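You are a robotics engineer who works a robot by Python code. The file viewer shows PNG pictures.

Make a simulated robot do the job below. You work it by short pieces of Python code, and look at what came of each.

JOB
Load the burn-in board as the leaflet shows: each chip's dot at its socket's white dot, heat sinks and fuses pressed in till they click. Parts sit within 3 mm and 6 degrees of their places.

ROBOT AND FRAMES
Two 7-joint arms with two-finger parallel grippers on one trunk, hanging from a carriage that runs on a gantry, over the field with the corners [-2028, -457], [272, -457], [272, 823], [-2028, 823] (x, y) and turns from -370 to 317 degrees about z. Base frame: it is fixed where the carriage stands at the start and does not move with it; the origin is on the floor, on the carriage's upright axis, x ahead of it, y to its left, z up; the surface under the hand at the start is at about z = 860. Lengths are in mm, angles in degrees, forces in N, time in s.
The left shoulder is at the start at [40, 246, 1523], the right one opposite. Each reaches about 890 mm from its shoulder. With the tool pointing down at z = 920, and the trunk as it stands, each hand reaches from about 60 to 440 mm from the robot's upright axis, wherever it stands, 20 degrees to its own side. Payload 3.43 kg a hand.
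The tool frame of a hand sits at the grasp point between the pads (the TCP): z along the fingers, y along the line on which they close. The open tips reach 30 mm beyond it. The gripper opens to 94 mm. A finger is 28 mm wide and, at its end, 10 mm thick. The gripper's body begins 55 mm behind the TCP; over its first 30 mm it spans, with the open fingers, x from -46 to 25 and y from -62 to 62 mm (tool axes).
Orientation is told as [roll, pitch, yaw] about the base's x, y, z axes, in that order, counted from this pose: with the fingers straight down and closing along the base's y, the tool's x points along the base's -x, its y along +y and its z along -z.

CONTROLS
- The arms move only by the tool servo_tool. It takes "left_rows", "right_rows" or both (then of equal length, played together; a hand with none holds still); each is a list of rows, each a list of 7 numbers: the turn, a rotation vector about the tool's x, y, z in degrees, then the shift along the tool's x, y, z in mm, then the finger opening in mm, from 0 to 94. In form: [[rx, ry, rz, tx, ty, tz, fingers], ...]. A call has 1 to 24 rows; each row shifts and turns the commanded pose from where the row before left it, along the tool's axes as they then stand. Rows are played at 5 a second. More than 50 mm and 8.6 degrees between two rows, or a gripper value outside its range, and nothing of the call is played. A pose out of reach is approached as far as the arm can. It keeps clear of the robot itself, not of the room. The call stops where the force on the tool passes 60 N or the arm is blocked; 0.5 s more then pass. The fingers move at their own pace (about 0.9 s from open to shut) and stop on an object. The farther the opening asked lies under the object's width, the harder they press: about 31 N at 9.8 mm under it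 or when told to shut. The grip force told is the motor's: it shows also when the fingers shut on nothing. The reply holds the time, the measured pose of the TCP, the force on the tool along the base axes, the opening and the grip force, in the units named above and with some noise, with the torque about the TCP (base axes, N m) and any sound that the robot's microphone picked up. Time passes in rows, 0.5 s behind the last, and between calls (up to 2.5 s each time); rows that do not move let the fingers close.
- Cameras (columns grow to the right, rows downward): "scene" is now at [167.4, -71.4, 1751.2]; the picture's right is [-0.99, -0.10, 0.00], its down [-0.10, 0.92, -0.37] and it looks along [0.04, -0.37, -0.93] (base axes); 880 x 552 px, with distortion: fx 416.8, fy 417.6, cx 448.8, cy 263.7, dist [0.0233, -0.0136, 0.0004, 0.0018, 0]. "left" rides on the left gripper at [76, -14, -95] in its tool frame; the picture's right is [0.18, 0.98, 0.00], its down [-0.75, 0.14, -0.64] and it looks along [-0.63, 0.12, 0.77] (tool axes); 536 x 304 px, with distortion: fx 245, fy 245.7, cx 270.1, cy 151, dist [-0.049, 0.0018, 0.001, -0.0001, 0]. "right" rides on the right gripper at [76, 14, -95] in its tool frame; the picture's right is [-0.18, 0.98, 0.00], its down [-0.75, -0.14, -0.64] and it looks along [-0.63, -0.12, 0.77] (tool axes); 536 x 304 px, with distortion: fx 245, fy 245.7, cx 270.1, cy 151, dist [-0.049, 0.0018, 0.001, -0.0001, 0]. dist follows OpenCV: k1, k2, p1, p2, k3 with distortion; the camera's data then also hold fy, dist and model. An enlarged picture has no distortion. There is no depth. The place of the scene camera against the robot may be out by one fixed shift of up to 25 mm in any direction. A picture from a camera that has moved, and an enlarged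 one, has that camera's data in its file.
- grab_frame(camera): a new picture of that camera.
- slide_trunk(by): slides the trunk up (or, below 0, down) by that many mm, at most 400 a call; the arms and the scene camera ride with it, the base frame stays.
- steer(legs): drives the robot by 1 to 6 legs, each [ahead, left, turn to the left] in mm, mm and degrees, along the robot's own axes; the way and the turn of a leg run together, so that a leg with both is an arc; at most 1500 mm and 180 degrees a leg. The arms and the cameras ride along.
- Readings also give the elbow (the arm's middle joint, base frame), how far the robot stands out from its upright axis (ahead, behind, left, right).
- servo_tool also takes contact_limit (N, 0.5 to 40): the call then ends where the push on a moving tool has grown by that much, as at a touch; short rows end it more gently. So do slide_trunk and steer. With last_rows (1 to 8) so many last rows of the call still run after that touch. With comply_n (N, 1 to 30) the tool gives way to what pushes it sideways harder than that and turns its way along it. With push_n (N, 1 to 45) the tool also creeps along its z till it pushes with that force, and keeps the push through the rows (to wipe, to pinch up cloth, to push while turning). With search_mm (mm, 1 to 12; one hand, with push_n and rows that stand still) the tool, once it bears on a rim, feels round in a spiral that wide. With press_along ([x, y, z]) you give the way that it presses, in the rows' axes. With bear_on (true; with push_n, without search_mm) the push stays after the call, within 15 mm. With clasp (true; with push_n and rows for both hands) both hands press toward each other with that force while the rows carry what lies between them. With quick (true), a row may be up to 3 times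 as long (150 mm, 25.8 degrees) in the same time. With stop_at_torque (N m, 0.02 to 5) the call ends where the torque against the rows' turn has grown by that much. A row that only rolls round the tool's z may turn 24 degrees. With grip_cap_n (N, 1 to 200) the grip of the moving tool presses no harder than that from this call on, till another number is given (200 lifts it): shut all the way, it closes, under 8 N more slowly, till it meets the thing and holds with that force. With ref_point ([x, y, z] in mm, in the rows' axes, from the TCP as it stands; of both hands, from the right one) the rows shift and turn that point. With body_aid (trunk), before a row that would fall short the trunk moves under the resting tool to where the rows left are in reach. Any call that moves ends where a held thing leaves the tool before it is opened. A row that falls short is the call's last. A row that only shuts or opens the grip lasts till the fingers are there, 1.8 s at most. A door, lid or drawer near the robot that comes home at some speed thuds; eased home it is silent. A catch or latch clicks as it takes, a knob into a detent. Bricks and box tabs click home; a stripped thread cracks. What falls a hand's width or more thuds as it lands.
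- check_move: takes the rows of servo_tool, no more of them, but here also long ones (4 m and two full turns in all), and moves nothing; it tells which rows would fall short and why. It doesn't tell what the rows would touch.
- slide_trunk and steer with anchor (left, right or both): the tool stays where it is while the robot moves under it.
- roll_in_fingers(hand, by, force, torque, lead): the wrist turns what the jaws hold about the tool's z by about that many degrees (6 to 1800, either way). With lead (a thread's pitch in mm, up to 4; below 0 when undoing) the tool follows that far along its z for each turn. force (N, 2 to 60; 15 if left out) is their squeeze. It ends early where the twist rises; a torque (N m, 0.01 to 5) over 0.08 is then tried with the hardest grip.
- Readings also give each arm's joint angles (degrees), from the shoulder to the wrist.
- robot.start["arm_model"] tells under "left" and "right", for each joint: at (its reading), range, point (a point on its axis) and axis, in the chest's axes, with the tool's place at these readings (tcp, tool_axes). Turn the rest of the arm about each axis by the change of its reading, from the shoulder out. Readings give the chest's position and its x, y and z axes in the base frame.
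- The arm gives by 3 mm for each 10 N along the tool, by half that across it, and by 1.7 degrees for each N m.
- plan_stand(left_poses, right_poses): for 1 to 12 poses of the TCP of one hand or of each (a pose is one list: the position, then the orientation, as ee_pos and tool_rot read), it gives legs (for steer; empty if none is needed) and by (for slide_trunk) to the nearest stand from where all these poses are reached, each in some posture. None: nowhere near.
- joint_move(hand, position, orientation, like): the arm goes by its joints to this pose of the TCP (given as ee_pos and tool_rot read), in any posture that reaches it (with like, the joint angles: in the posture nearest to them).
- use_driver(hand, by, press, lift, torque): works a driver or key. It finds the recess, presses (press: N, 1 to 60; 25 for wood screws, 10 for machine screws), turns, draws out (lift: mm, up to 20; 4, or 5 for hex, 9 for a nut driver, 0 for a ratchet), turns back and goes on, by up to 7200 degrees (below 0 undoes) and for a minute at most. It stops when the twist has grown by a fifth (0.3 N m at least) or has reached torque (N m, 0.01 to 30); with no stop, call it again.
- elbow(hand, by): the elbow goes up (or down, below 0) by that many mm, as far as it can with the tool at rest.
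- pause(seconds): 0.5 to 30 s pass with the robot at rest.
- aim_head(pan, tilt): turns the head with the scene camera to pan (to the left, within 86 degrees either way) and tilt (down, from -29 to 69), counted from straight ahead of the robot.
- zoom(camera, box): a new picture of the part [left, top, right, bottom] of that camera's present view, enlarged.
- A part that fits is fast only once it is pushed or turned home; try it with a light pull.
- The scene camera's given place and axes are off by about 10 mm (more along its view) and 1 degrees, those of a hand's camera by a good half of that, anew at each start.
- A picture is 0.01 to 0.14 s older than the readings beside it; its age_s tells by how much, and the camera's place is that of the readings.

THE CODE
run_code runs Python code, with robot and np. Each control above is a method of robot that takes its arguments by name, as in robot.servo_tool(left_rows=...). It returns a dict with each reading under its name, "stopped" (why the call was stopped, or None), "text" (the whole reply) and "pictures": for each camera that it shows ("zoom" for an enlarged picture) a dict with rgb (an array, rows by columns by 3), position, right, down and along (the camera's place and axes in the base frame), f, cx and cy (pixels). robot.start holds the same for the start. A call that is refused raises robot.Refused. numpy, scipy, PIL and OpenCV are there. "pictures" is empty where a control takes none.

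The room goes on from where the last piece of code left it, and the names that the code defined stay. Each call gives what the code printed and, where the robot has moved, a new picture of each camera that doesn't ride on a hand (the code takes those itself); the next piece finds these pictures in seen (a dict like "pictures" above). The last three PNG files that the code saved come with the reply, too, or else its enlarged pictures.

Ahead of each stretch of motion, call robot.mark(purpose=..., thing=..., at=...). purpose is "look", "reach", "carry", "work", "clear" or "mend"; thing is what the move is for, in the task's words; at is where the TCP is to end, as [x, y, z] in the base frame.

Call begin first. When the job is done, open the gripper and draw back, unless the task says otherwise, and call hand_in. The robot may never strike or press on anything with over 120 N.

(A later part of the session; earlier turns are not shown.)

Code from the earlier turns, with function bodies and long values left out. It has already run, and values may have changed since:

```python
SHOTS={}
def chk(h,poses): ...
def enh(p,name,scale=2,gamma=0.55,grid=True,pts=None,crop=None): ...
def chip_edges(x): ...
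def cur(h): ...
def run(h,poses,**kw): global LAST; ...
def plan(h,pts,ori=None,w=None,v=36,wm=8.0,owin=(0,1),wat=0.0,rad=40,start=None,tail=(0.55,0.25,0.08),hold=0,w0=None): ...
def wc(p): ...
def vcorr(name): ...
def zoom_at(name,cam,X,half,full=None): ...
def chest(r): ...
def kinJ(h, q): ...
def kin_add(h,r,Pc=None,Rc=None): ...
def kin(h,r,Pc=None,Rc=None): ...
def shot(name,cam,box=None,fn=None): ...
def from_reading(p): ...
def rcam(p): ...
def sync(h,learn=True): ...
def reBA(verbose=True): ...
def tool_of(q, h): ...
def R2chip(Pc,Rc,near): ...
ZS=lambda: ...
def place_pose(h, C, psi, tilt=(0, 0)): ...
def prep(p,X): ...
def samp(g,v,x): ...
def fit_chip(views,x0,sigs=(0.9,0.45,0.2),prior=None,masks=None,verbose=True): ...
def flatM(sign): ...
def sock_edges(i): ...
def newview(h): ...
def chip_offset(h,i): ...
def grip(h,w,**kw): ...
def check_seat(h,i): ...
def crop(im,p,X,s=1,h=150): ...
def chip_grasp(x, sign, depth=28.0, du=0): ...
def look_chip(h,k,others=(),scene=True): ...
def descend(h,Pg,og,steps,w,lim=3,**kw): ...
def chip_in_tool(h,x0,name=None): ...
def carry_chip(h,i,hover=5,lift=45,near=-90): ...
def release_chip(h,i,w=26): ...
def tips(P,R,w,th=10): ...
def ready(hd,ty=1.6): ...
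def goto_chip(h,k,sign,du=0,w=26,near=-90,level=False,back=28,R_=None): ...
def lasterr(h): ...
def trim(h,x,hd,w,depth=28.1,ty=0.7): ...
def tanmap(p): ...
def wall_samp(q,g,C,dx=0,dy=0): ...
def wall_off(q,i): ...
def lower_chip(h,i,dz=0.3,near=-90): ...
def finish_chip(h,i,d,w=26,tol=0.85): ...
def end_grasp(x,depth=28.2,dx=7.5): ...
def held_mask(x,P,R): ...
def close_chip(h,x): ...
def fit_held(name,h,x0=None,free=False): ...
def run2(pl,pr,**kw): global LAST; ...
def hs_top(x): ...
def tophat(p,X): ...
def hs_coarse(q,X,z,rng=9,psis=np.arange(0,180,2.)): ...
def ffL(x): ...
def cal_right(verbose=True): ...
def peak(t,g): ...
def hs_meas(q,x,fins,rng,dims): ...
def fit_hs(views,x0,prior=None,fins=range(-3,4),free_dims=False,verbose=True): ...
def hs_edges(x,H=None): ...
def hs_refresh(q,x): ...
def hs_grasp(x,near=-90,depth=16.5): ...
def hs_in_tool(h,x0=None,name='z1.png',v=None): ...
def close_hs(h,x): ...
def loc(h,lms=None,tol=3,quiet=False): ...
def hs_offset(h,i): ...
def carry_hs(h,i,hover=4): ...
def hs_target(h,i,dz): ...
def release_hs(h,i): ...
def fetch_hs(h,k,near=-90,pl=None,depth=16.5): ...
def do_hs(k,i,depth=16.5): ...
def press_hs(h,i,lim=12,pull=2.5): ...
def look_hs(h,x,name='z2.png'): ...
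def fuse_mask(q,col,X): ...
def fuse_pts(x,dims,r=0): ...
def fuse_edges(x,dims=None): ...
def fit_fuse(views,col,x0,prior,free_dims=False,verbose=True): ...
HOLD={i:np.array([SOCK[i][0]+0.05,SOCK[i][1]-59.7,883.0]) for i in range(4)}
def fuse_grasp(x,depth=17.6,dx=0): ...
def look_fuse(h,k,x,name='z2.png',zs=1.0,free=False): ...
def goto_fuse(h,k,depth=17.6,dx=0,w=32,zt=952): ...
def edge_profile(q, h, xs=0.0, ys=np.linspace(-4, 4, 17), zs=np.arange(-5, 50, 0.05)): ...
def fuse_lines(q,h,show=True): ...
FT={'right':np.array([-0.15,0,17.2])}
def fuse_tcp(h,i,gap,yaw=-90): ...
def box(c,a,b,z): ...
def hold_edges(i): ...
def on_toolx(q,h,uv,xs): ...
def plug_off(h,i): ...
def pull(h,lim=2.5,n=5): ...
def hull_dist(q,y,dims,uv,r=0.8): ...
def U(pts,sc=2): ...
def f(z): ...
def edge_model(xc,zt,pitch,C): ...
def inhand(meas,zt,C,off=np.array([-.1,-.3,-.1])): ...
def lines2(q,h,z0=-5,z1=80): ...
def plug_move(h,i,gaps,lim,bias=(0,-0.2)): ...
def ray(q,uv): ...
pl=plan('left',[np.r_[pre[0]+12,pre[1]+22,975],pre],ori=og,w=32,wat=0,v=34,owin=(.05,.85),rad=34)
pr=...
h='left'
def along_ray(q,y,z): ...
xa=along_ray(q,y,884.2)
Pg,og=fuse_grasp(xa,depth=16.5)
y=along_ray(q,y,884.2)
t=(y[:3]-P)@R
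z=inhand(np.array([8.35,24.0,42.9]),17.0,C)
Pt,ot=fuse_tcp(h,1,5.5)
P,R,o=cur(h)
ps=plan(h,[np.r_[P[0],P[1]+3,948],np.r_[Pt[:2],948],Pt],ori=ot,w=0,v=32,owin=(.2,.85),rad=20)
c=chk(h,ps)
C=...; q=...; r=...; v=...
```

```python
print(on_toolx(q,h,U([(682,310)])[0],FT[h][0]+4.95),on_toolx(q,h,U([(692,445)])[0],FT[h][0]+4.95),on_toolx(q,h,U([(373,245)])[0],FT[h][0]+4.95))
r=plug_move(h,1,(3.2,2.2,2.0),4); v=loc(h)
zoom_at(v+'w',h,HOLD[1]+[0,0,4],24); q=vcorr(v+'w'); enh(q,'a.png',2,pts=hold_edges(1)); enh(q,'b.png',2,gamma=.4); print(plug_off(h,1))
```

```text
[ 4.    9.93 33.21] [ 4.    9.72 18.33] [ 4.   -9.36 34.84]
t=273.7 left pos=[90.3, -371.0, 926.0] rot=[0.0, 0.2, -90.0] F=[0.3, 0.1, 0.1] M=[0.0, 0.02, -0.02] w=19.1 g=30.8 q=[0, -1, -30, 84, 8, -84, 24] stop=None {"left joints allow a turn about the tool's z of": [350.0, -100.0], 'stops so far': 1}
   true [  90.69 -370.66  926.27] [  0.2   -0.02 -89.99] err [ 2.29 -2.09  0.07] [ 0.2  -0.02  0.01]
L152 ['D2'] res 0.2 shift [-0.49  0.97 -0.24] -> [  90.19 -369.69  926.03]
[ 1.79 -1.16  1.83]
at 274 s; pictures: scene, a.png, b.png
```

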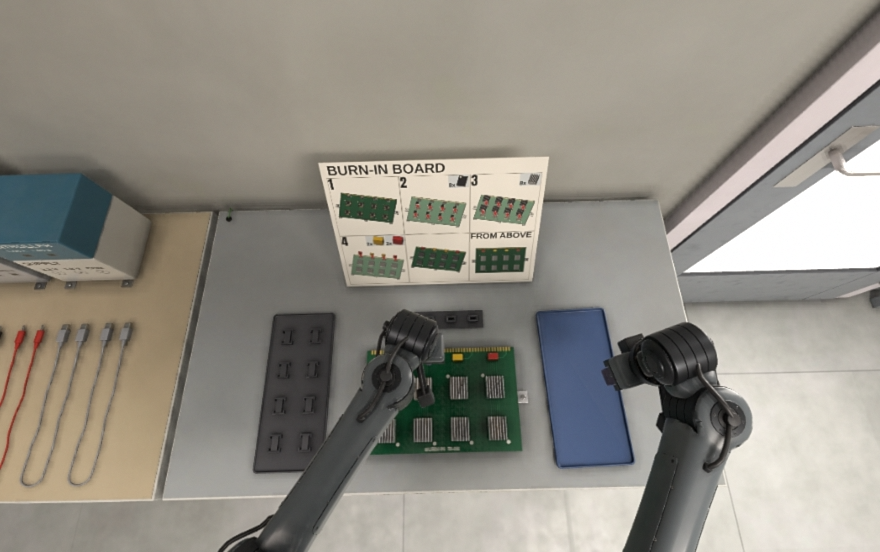

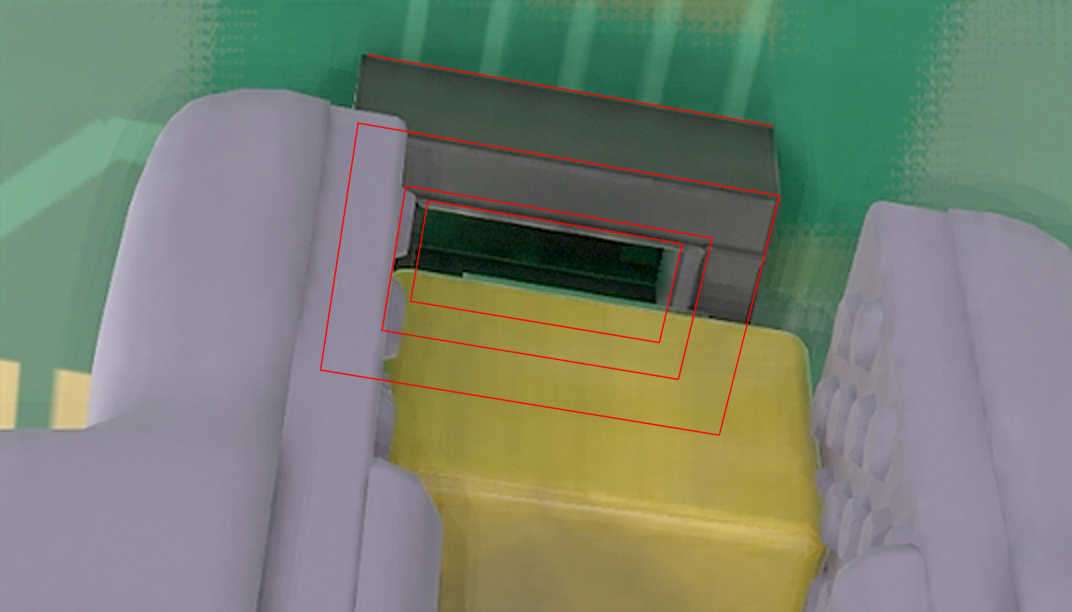

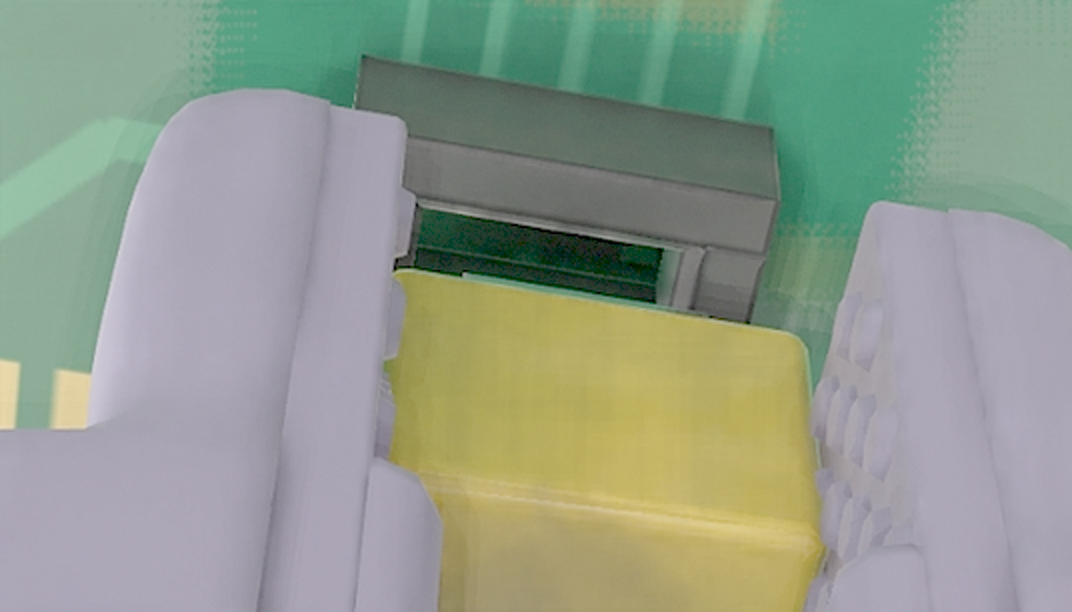

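```python
print(on_toolx(q,h,U([(463,273)])[0],FT[h][0]+2.5))
r=plug_move(h,1,(1.7,1.4),4,bias=(0.1,-0.4)); v=loc(h)
zoom_at(v+'w',h,HOLD[1]+[0,0,4],24); q=vcorr(v+'w'); enh(q,'a.png',2,pts=hold_edges(1),gamma=.45); print(plug_off(h,1))
```

```text
[ 1.55 -5.98 40.34]
t=274.3 left pos=[88.2, -368.9, 926.4] rot=[0.0, 0.2, -90.0] F=[1.0, -0.1, 0.6] M=[0.01, -0.01, 0.04] w=19.1 g=30.8 q=[0, -1, -30, 84, 8, -84, 24] stop=None {"left joints allow a turn about the tool's z of": [350.0, -100.0], 'stops so far': 1}
   true [  88.59 -368.96  926.3 ] [  0.16  -0.   -90.  ] err [ 0.09 -0.19  0.7 ] [ 0.16 -0.    0.  ]
L153 ['D2'] res 0.1 shift [-0.16  0.45 -0.12] -> [  88.42 -368.51  926.18]
[ 0.02 -0.01  1.98]
at 274 s; pictures: scene, a.png
```

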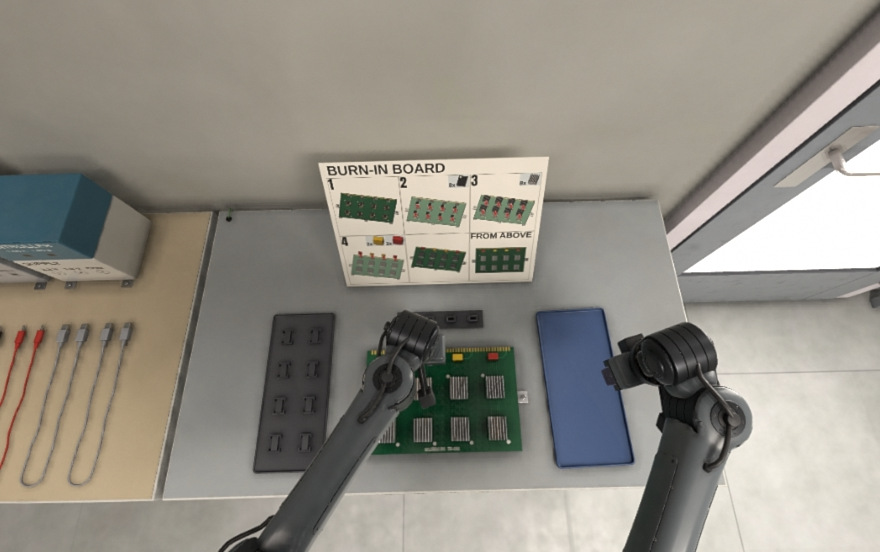

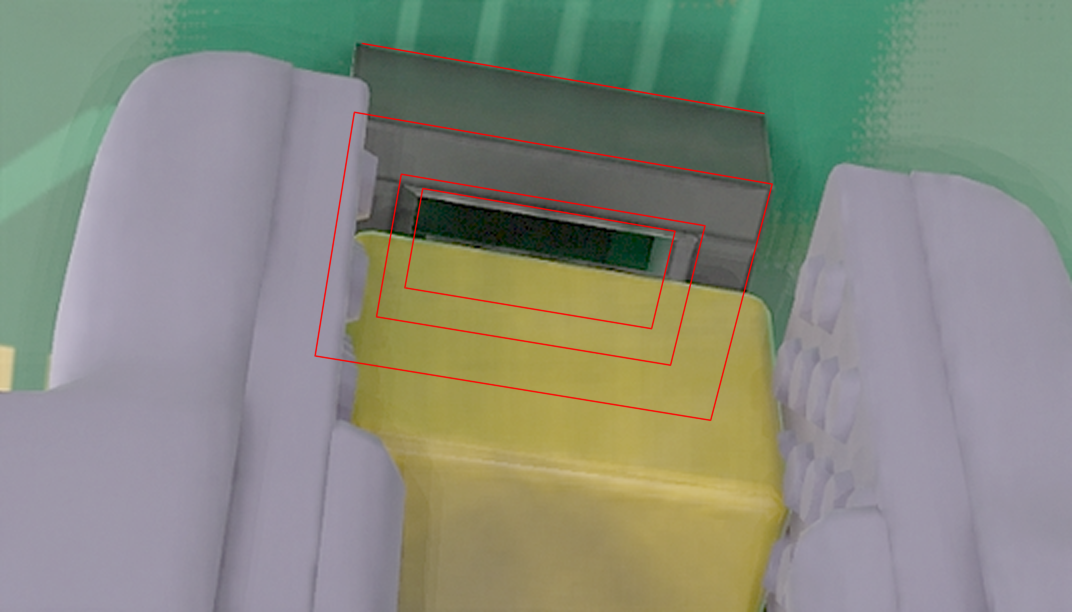

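```python
def seat_fuse(h,i,thing,bias=(-.1,-.3)):
    robot.mark(purpose='work',thing=thing,at=[float(a) for a in fuse_tcp(h,i,-6.3)[0]])
    r=plug_move(h,i,(0.8,-0.5,-1.8,-3,-4),5,bias=bias); v=loc(h); e=plug_off(h,i); print('plug end',e)
    if e[2]<-1.0 and np.abs(e[:2]).max()<1.2:
        P,R,o=cur(h); F=np.array(r[h+'_ft_force']); d=np.clip(F[:2]*0.15,-.5,.5)
        ps=[(P+np.r_[d,-dz],np.array([0,0,-90.]),0.) for dz in np.arange(1,12.1,1.375)]
        r=run(h,ps,contact_limit=14); v=loc(h); print('plug end',plug_off(h,i), r.get('heard'))
        if r.get('heard')=='snap':
            r=pull(h); v=loc(h); print('plug end',plug_off(h,i))
    zoom_at(v+'w',h,HOLD[i]+[0,0,7],30); q=vcorr(v+'w'); enh(q,'a.png',2); lines2(q,h); return r,v
r,v=seat_fuse(h,1,'yellow fuse')
```

```text
t=276.0 left pos=[88.4, -368.4, 923.2] rot=[0.0, -0.4, -90.0] F=[-0.1, -0.2, -2.0] M=[-0.08, 0.01, 0.02] w=19.1 g=31.4 q=[0, -1, -30, 83, 8, -83, 24] stop=stopped in row 5 (left hand): the force on the tool changed by as much as was asked; the commanded pose now lies on the row's line, as far along as the tool got {"left joints allow a turn about the tool's z of": [350.0, -90.0], 'stops so far': 1, 'stopped in row 5 (left hand)': "the force on the tool changed by as much as was asked; the commanded pose now lies on the row's line, as far along as the tool got"}
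   true [  88.3  -368.33  922.14] [ -0.36  -0.03 -89.98] err [0.   0.33 1.95] [-0.36 -0.03  0.02]
L154 ['D2'] res 0.1 shift [-0.48  0.02  0.1 ] -> [  87.82 -368.3   922.24]
plug end [-0.58 -0.2  -1.95]
t=278.3 left pos=[88.8, -369.7, 917.9] rot=[0.0, 0.0, -90.0] F=[0.1, -2.0, 0.0] M=[-0.06, 0.03, 0.0] w=19.1 g=30.5 q=[0, -1, -30, 82, 8, -82, 24] stop=stopped in row 9 (left hand): the force on the tool changed by as much as was asked; the commanded pose now lies on the row's line, as far along as the tool got {"left joints allow a turn about the tool's z of": [350.0, -90.0], 'heard': 'snap', 'stops so far': 1, 'stopped in row 9 (left hand)': "the force on the tool changed by as much as was asked; the commanded pose now lies on the row's line, as far along as the tool got"}
   true [  88.71 -368.9   917.73] [  0.03  -0.   -89.95] err [ 0.91 -0.57  7.49] [ 0.03 -0.    0.05]
L155 ['D2'] res 0.2 shift [-0.69  0.36  0.03] -> [  88.02 -368.54  917.76]
plug end [-0.39 -0.15 -6.43] snap
t=279.4 left pos=[88.8, -369.8, 917.9] rot=[0.0, 0.1, -90.0] F=[0.0, -0.4, -1.0] M=[0.03, 0.03, -0.03] w=19.1 g=30.2 q=[0, -1, -30, 82, 8, -82, 24] stop=stopped in row 3 (left hand): the force on the tool changed by as much as was asked; the commanded pose now lies on the row's line, as far along as the tool got {"left joints allow a turn about the tool's z of": [350.0, -90.0], 'stops so far': 1, 'stopped in row 3 (left hand)': "the force on the tool changed by as much as was asked; the commanded pose now lies on the row's line, as far along as the tool got"}
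   true [  88.39 -369.4   918.08] [  0.1    0.01 -89.99] err [ 0.36 -0.86 -2.69] [ 0.06 -0.01 -0.02]
rose [ 0.36 -0.86  0.31] heard None
L156 ['D2'] res 0.2 shift [-0.35  0.78 -0.21] -> [  88.03 -368.62  917.87]
plug end [-0.39 -0.16 -6.33]
sat [(8.35, 3.7), (23.8, -0.7), (24.4, 1.1), (42.25, -1.7), (43.15, -3.9), (44.7, -1.2), (45.5, 2.0), (53.35, 1.7), (54.1, 1.9), (61.85, -1.4), (69.05, -4.0)]
lum [(0.55, 3.8), (8.4, -5.8), (23.8, 1.2), (24.4, -1.4), (25.45, -1.2), (42.7, -4.1), (53.75, 1.0)]
r-g [(8.15, 1.0), (22.95, 0.2), (25.6, -0.5), (42.45, -0.7), (45.6, -0.6), (53.9, -1.3), (61.95, 0.6), (66.6, 0.4), (68.5, 0.4)]
at 279 s; pictures: scene, a.png
```

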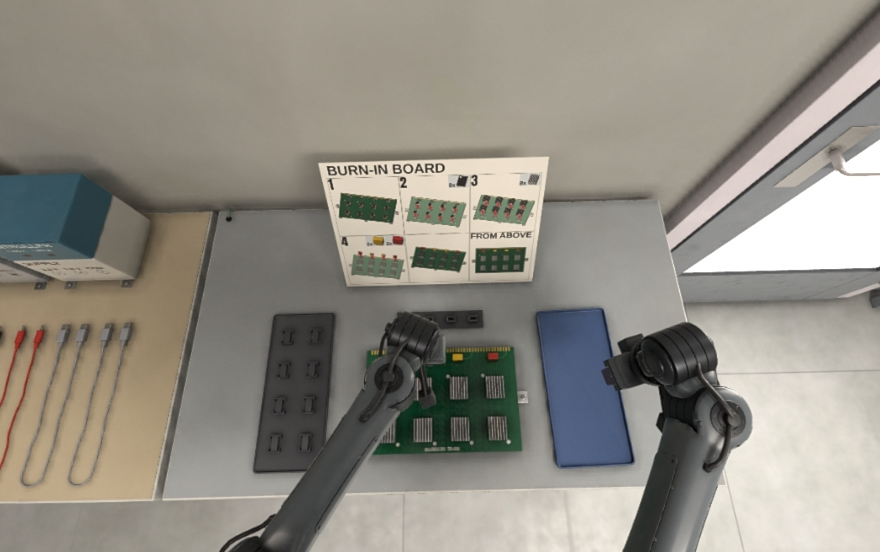

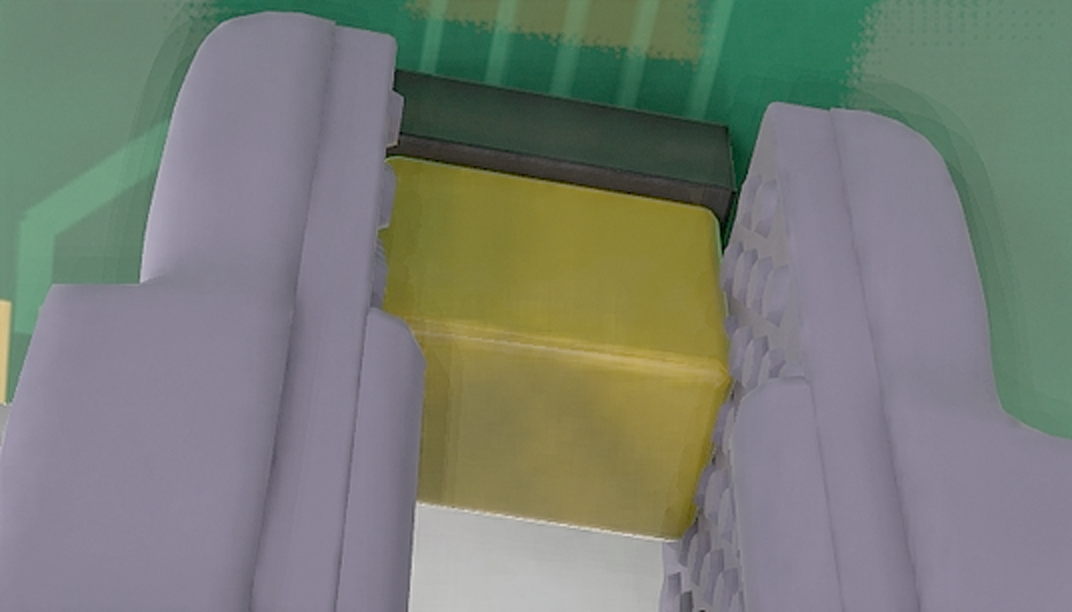

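```python
xq=np.array([124.4,-456.8,889,0,0,0.]); Pg,og=fuse_grasp(xq,depth=16.5); pre=np.r_[Pg[:2],929]; P,R,o=cur(h)
ps=[(P,o,32.),(P,o,32.)]+plan(h,[np.r_[P[0],P[1]-3,944],np.r_[pre[:2],944],pre],ori=og,w=32,w0=32,v=26,owin=(.35,.9),rad=14)
for p_ in ps: print(np.round(p_[0],1),np.round(p_[1],1),p_[2])
c=chk(h,ps)
if 'every row is in reach' in c['text']:
    robot.mark(purpose='reach',thing='red fuse',at=[float(a) for a in Pg]); r=run(h,ps); v=loc(h)
    enh(vcorr(v),'a.png',2)
    zoom_at(v+'u',h,xq[:3]-[0,0,8],36); q=vcorr(v+'u')
    y,inl=fit_fuse([q,wc(SHOTS['S11Ra'])],'R',xq,(xq,np.array([9,9,2,1.5,1.5,30]))); enh(q,'b.png',2,pts=fuse_edges(y)); enh(q,'c.png',2)
    P,R,o=cur(h); print('in tool',(y[:3]-P)@R)
```

```text
[  88.  -368.6  917.9] [  0.1   0.  -90. ] 32.0
[  88.  -368.6  917.9] [  0.1   0.  -90. ] 32.0
[  88.  -369.9  929.4] [  0.1   0.  -90. ] 32.0
[  93.2 -383.7  944. ] [  0.1   0.  -90. ] 32.0
[ 102.3 -405.   944. ] [  0.1   0.  -90. ] 32.0
[ 111.4 -426.3  944. ] [  0.1   0.  -90. ] 32.0
[ 120.5 -447.6  943.7] [  0.   0. -90.] 32.0
[ 124.3 -456.5  936.6] [  0.   0. -90.] 32.0
[ 124.4 -456.8  930.9] [  0.   0. -90.] 32.0
[ 124.4 -456.8  929. ] [  0.   0. -90.] 32.0
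every row is in reach
t=282.2 left pos=[123.7, -457.4, 928.7] rot=[0.0, 0.2, -90.0] F=[0.2, -0.4, -0.5] M=[-0.01, -0.01, 0.01] w=31.7 g=0.0 q=[11, -4, -20, 71, 4, -82, 18] stop=None {"left joints allow a turn about the tool's z of": [340.0, -70.0], 'stops so far': 1}
   true [ 123.21 -457.02  929.56] [  0.15   0.03 -90.05] err [-1.19 -0.22  0.56] [ 0.15  0.03 -0.05]
L157 no dots
fuse [ 124.03 -456.32  890.41    0.68    0.25    0.29] [33, 53]
in tool [ 0.59  0.84 39.15]
at 282 s; pictures: scene, a.png, b.png, c.png
```

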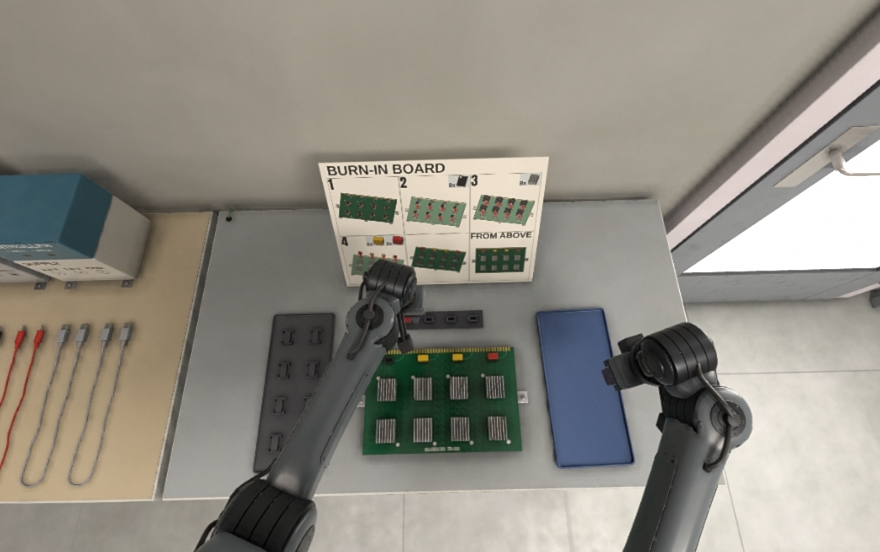

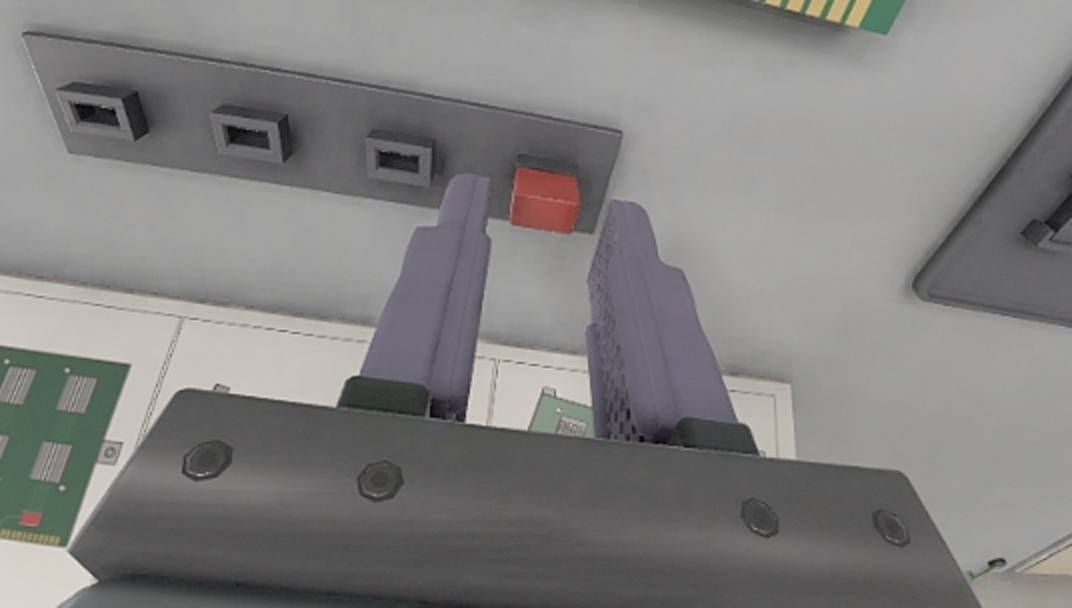

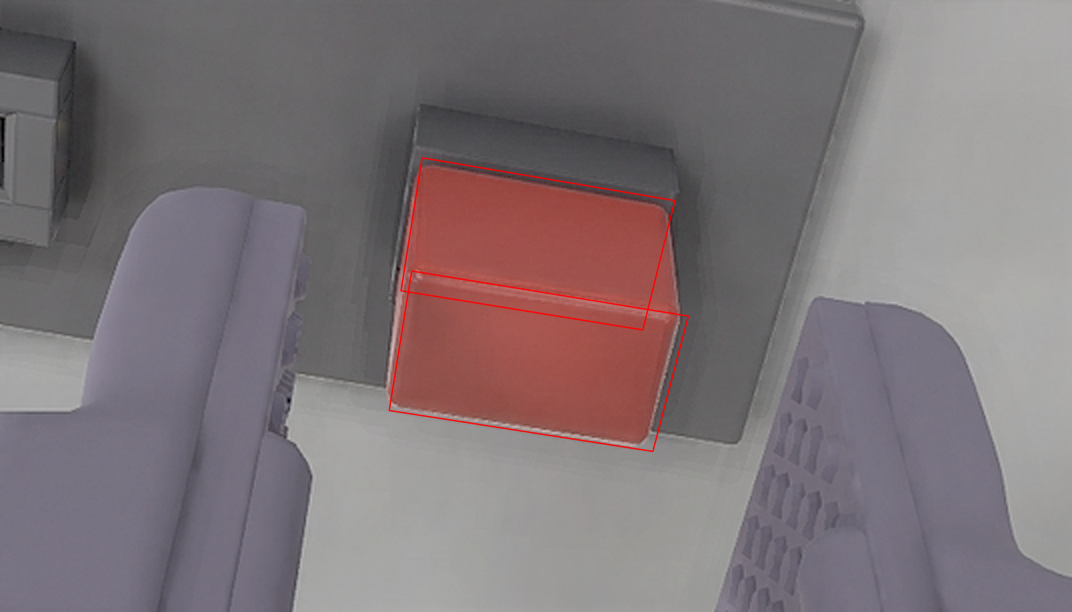

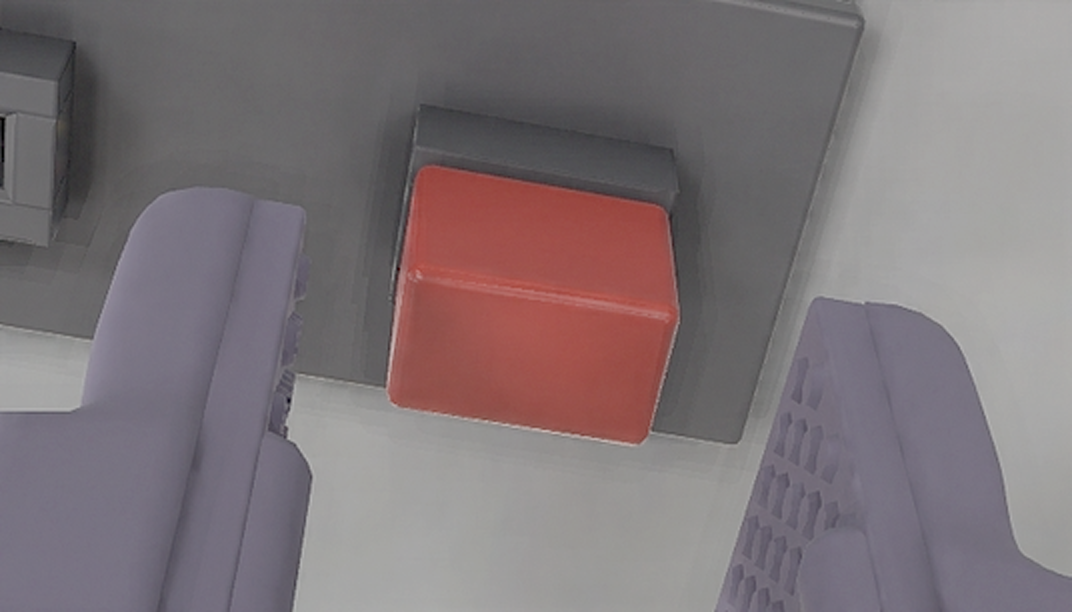

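```python
y1,_=fit_fuse([q],'R',xq,(xq,np.array([9,9,5,.3,.3,30])))
y2,_=fit_fuse([q,wc(SHOTS['L148'])],'R',xq,(xq,np.array([9,9,5,.3,.3,30])))
xq=along_ray(q,y1,888.7); print(xq)
Pg,og=fuse_grasp(xq,depth=16.5); og[2]=-90
r=descend(h,Pg+0.5*lasterr(h),og,(14,6,2,0),32)
v=newview(h); shot(v,h); zoom_at(v+'u',h,xq[:3]-[0,0,8],40); q=wc(SHOTS[v+'u'])
y,inl=fit_fuse([q],'R',xq,(xq,np.array([9,9,5,.3,.3,30]))); enh(q,'a.png',2,pts=fuse_edges(y)); y=along_ray(q,y,888.7)
P,R=tool_of(q,h); t=(y[:3]-P)@R; print('in tool',t); C=lines2(q,h,z1=55)
if not r['stopped'] and abs(t[1])<0.9:
    r=grip(h,0,grip_cap_n=200)
    v=newview(h); shot(v,h); zoom_at(v+'u',h,xq[:3]-[0,0,8],40); q=wc(SHOTS[v+'u']); enh(q,'b.png',2); C=lines2(q,h,z1=55); print(C)
```

```text
fuse [ 123.85 -457.39  888.29    0.1     0.18   -0.02] [60]
fuse [ 123.75 -457.02  888.85   -0.17    0.01   -0.25] [59, 37]
[ 123.81 -457.16  888.7     0.      0.     -0.02]
t=283.7 left pos=[123.1, -455.8, 904.4] rot=[0.0, 0.2, -90.0] F=[0.4, -0.5, -0.3] M=[0.03, -0.02, 0.0] w=31.7 g=0.0 q=[12, -5, -19, 65, 3, -78, 18] stop=None {"left joints allow a turn about the tool's z of": [340.0, -50.0], 'stops so far': 1}
   true [ 123.89 -456.79  904.98] [  0.15  -0.01 -89.95] err [ 0.67  0.48 -0.5 ] [ 0.15 -0.01  0.05]
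fuse [ 124.7  -457.79  887.76    0.13    0.4     0.07] [60]
in tool [-0.39  0.69 16.28]
sat [(8.45, 3.3), (23.25, -0.9), (24.55, 0.9), (42.85, -1.7), (43.6, -3.0)]
lum [(8.05, 2.2), (8.55, -4.3), (23.3, 1.9), (24.55, -1.5), (25.6, -0.7), (43.2, -2.6), (45.3, 1.0)]
r-g [(8.3, 3.0), (25.8, -1.0), (43.05, -3.8)]
t=284.4 left pos=[123.0, -455.7, 904.6] rot=[0.0, -0.5, -89.9] F=[-0.8, -0.9, 0.3] M=[0.03, 0.0, 0.02] w=19.1 g=30.5 q=[11, -5, -19, 66, 4, -78, 18] stop=None {'left_mean force': [-0.2, 0.17, 0.07], 'right_mean force': [0.35, -0.19, 0.23], "left joints allow a turn about the tool's z of": [340.0, -50.0], 'stops so far': 1}
   true [ 124.29 -456.69  905.13] [ -0.41  -0.03 -89.97] err [0.4  0.1  0.15] [-0.56 -0.02 -0.02]
sat [(8.75, 3.0), (23.5, -1.0), (24.75, 1.1), (43.3, -1.8), (44.15, -2.9), (46.25, -0.5)]
lum [(8.25, 1.1), (8.75, -4.6), (23.5, 1.3), (24.75, -1.0), (43.7, -2.0)]
r-g [(8.5, 1.5), (24.65, 0.5), (26.0, -0.6), (43.55, -2.5)]
[ 74.12 -13.22 -90.81]
at 284 s; pictures: scene, a.png, b.png
```

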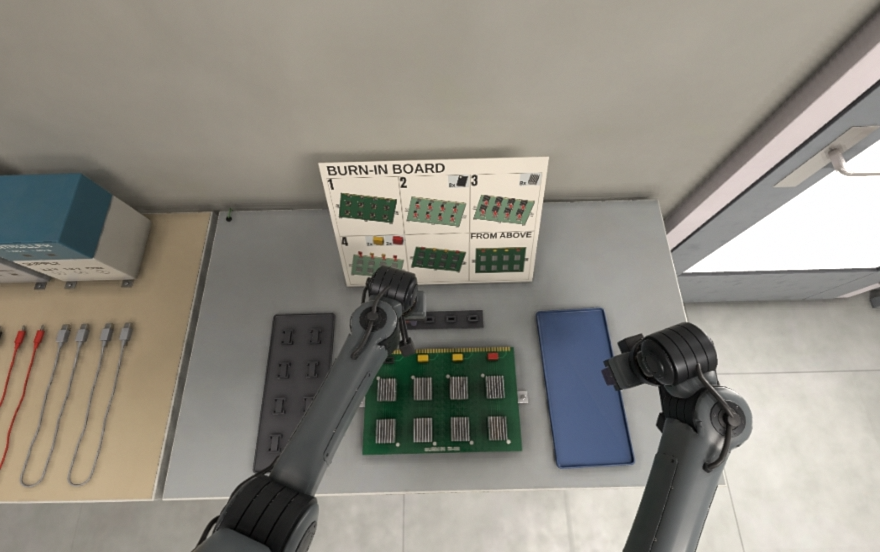

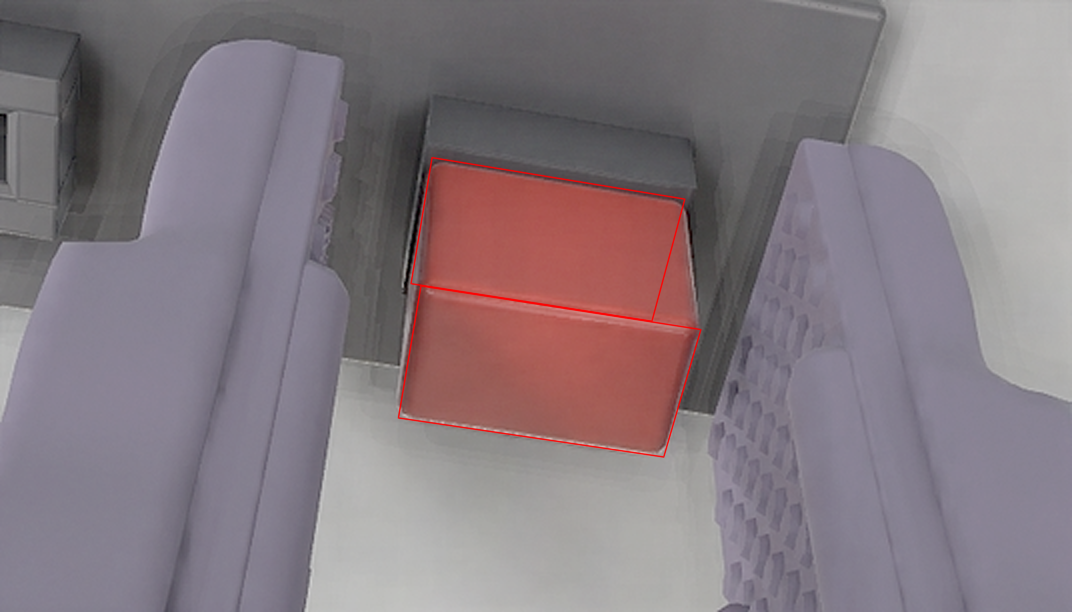

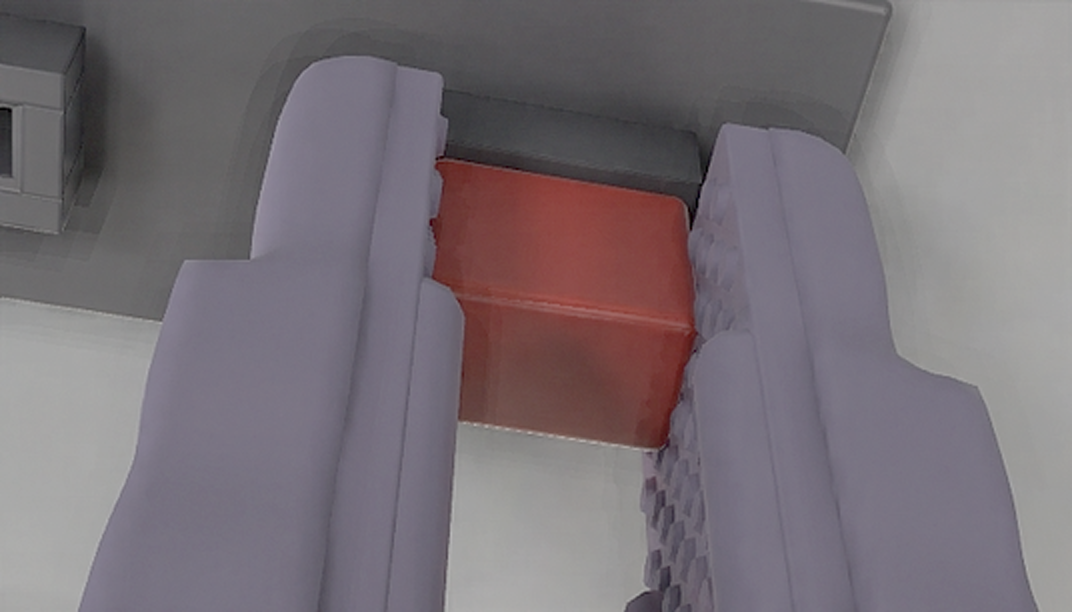

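```python
z=inhand(np.array([8.6,24.15,43.7]),16.5,C)
FT[h]=np.array([z[0]+24.3*np.sin(np.radians(z[2]))*0.6,0,z[1]]); print(FT[h])
robot.mark(purpose='carry',thing='red fuse',at=[float(a) for a in fuse_tcp(h,0,-6.3)[0]])
P,R,o=cur(h)
r=run(h,[(P+[0,0,dz],o,0.) for dz in(2,5,9,14)],contact_limit=8)
v=newview(h); shot(v,h); zoom_at(v+'u',h,xq[:3]-[0,0,4],44); q=wc(SHOTS[v+'u']); enh(q,'b.png',2); C=lines2(q,h,z1=55)
```

```text
top x,z,pitch [-0.32 16.42  0.19] res [ 0.8 -0.3 -0.2 -0.3  0.1] plug x -0.24078520917325374
[-0.27  0.   16.42]
t=285.6 left pos=[124.0, -455.3, 918.3] rot=[0.0, -0.3, -89.9] F=[-0.2, -0.1, -0.2] M=[0.02, 0.0, 0.0] w=19.1 g=31.3 q=[11, -4, -20, 69, 4, -80, 18] stop=None {"left joints allow a turn about the tool's z of": [340.0, -60.0], 'stops so far': 1}
   true [ 123.96 -456.1   918.63] [ -0.35  -0.02 -89.99] err [-0.33  0.59 -0.5 ] [ 0.07  0.01 -0.02]
sat [(8.75, 3.2), (23.55, -1.1), (24.75, 1.2), (43.55, -2.5), (44.7, 0.7), (48.0, 1.0), (50.65, 2.3), (51.3, -3.4), (52.75, -1.9)]
lum [(8.7, -6.2), (23.55, 1.4), (24.75, -1.1), (44.4, -2.8), (51.45, 4.6), (52.2, -2.3), (53.0, 0.9)]
r-g [(8.55, 1.3), (24.8, 0.6), (43.55, -2.6), (51.35, 1.3), (52.45, -1.1)]
at 286 s; pictures: scene, b.png
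```

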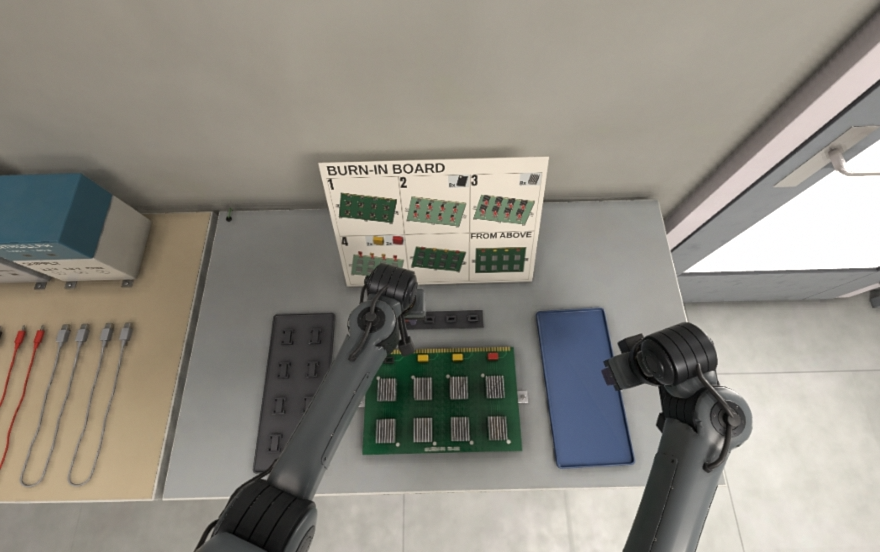

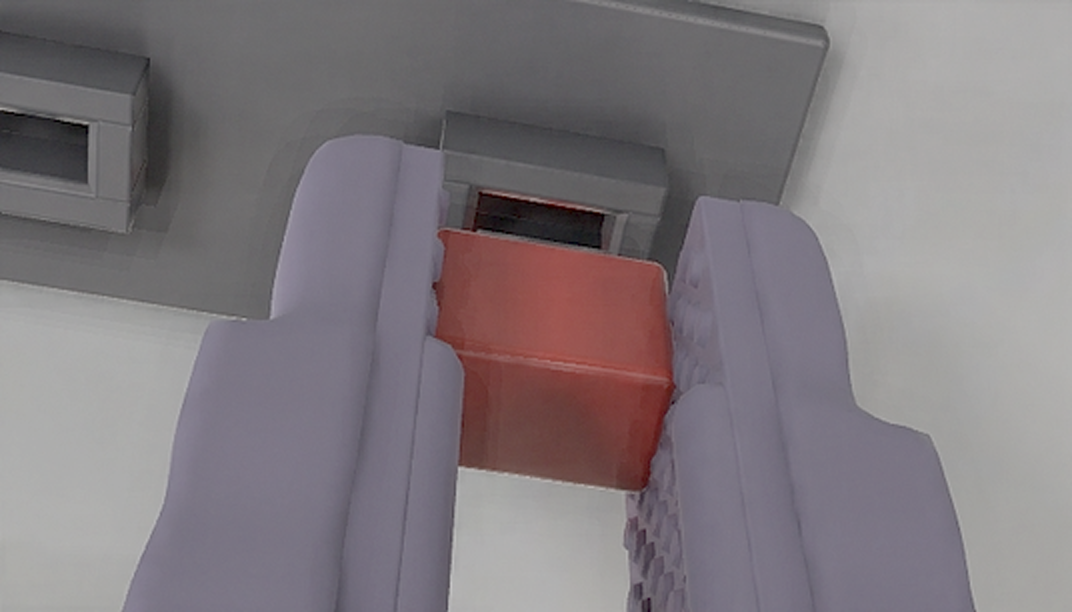

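```python
Pt,ot=fuse_tcp(h,0,5.5); P,R,o=cur(h); print(Pt)
ps=plan(h,[np.r_[P[0]+3,P[1]+8,944],np.r_[Pt[:2],944],Pt],ori=ot,w=0,v=26,owin=(.1,.8),rad=14,hold=1); c=chk(h,ps)
for p_ in ps: print(np.round(p_[0],1),np.round(p_[1],1),p_[2])
if 'every row is in reach' in c['text']:
    r=run(h,ps); v=loc(h)
    zoom_at(v+'w',h,HOLD[0]+[0,0,8],30); q=vcorr(v+'w'); enh(q,'a.png',2,pts=hold_edges(0)); enh(vcorr(v),'b.png',2,pts=hold_edges(0))
    print(plug_off(h,0)); C=lines2(q,h)
```

```text
[ 160.35 -369.13  929.22]
every row is in reach
[ 125.2 -452.8  929.1] [ -0.3  -0.  -90. ] 0.0
[ 130.8 -438.9  943.7] [ -0.3  -0.  -90. ] 0.0
[ 139.5 -418.5  944. ] [ -0.2  -0.  -90. ] 0.0
[ 148.1 -398.1  944. ] [ -0.1  -0.  -90. ] 0.0
[ 156.7 -377.7  943.6] [  0.   0. -90.] 0.0
[ 160.2 -369.4  936.5] [  0.   0. -90.] 0.0
[ 160.3 -369.1  931. ] [  0.   0. -90.] 0.0
[ 160.3 -369.1  929.2] [  0.   0. -90.] 0.0
[ 160.3 -369.1  929.2] [  0.   0. -90.] 0.0
t=287.8 left pos=[162.5, -369.9, 929.6] rot=[0.0, 0.0, -89.9] F=[-0.4, 0.1, -0.7] M=[0.0, 0.01, 0.02] w=19.1 g=31.4 q=[-5, 1, -20, 90, 4, -85, 18] stop=None {"left joints allow a turn about the tool's z of": [340.0, -130.0], 'stops so far': 1}
   true [ 162.06 -370.51  929.46] [ -0.04   0.03 -89.96] err [ 1.71 -1.38  0.24] [-0.04  0.03  0.04]
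L161 ['D1'] res 0.3 shift [-0.58  1.05 -0.26] -> [ 161.49 -369.47  929.2 ]
[ 1.1  -0.33  5.48]
sat [(9.05, 3.9), (24.7, 1.2), (43.35, -3.1), (44.35, 2.6), (47.45, 2.4), (48.25, 2.1), (51.85, -5.5), (59.65, 1.7), (67.7, 2.0), (68.5, 1.4)]
lum [(9.6, 1.3), (23.45, 1.4), (24.15, 1.7), (24.7, -1.9), (43.7, -3.1), (44.35, -1.9), (47.8, 0.8), (52.0, 5.4), (52.65, -2.3), (53.55, 1.5), (59.45, -2.0), (68.1, 1.6)]
r-g [(10.15, 0.9), (43.45, -4.3), (47.85, -0.8), (68.25, -1.9)]
at 288 s; pictures: scene, a.png, b.png
```

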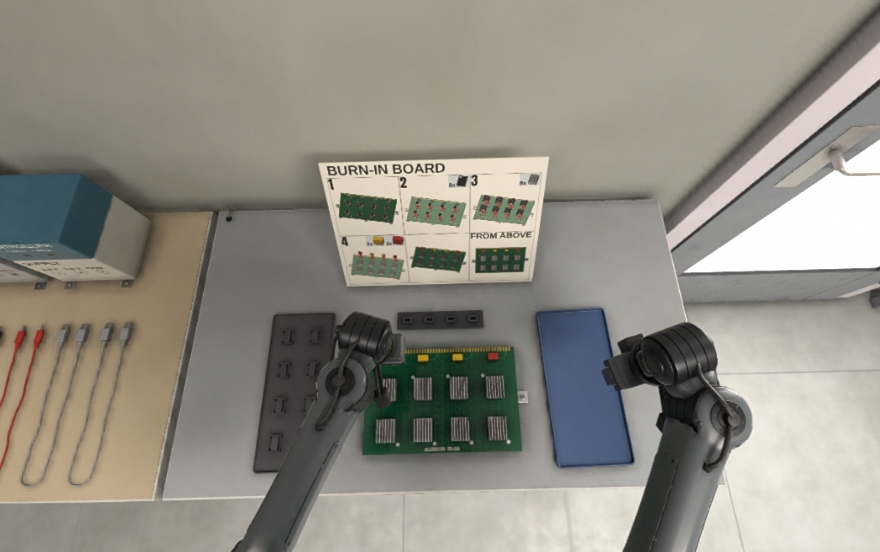

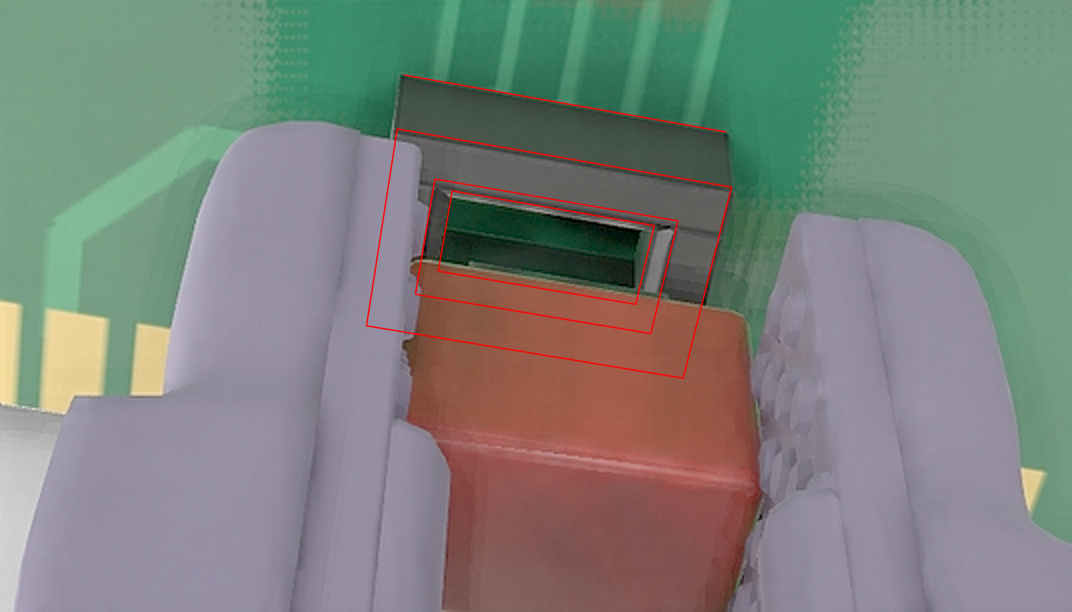

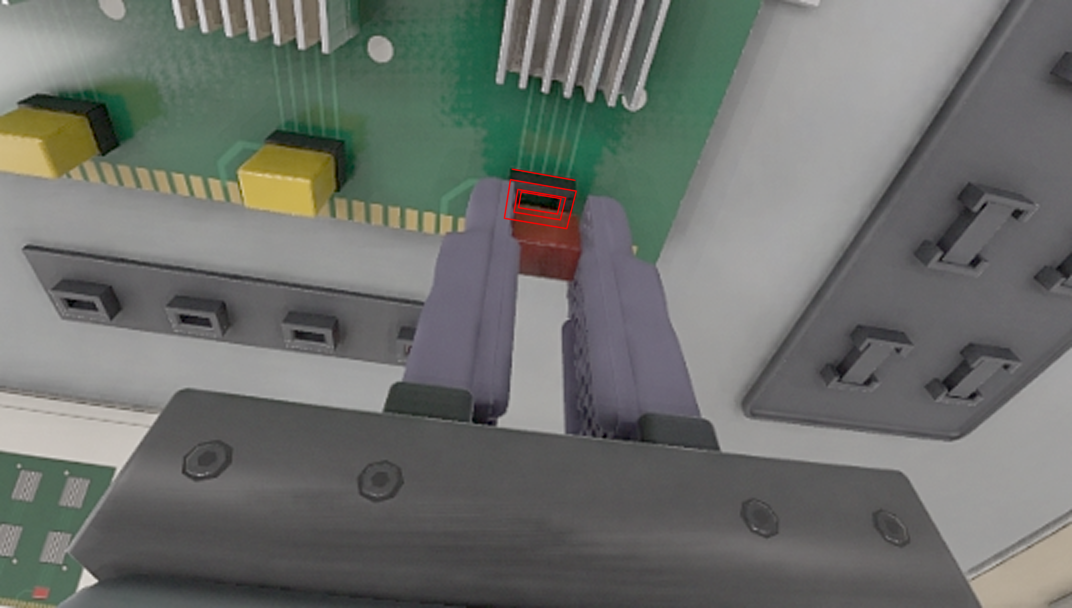

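```python
a=on_toolx(q,h,U([(469,262)])[0],FT[h][0]+2.5); b=on_toolx(q,h,U([(668,295)])[0],FT[h][0]+2.5); print(a,b)
FT[h][1]=np.clip((a[1]+b[1])/2,-.5,.5); e=plug_off(h,0); print(e)
r=plug_move(h,0,(3.6,2.2,1.8),4,bias=(0.35*e[0]-.1,-0.35)); v=loc(h)
zoom_at(v+'w',h,HOLD[0]+[0,0,4],24); q=vcorr(v+'w'); enh(q,'a.png',2,pts=hold_edges(0),gamma=.45); print(plug_off(h,0))
```

```text
[ 2.23 -5.98 40.11] [ 2.23  6.04 40.17]
[ 1.13 -0.33  5.48]
t=288.7 left pos=[160.2, -369.2, 926.3] rot=[0.0, 0.0, -89.9] F=[0.1, 0.1, -0.4] M=[-0.02, -0.04, 0.0] w=19.1 g=30.8 q=[-5, 1, -20, 89, 4, -84, 18] stop=None {"left joints allow a turn about the tool's z of": [340.0, -120.0], 'stops so far': 1}
   true [ 160.79 -370.16  925.91] [ -0.02   0.03 -89.92] err [ 0.18 -0.67  0.39] [-0.02  0.03  0.08]
L162 ['D1'] res 0.1 shift [-0.3   0.42 -0.07] -> [ 160.49 -369.74  925.84]
[ 0.14 -0.61  2.12]
at 289 s; pictures: scene, a.png
```

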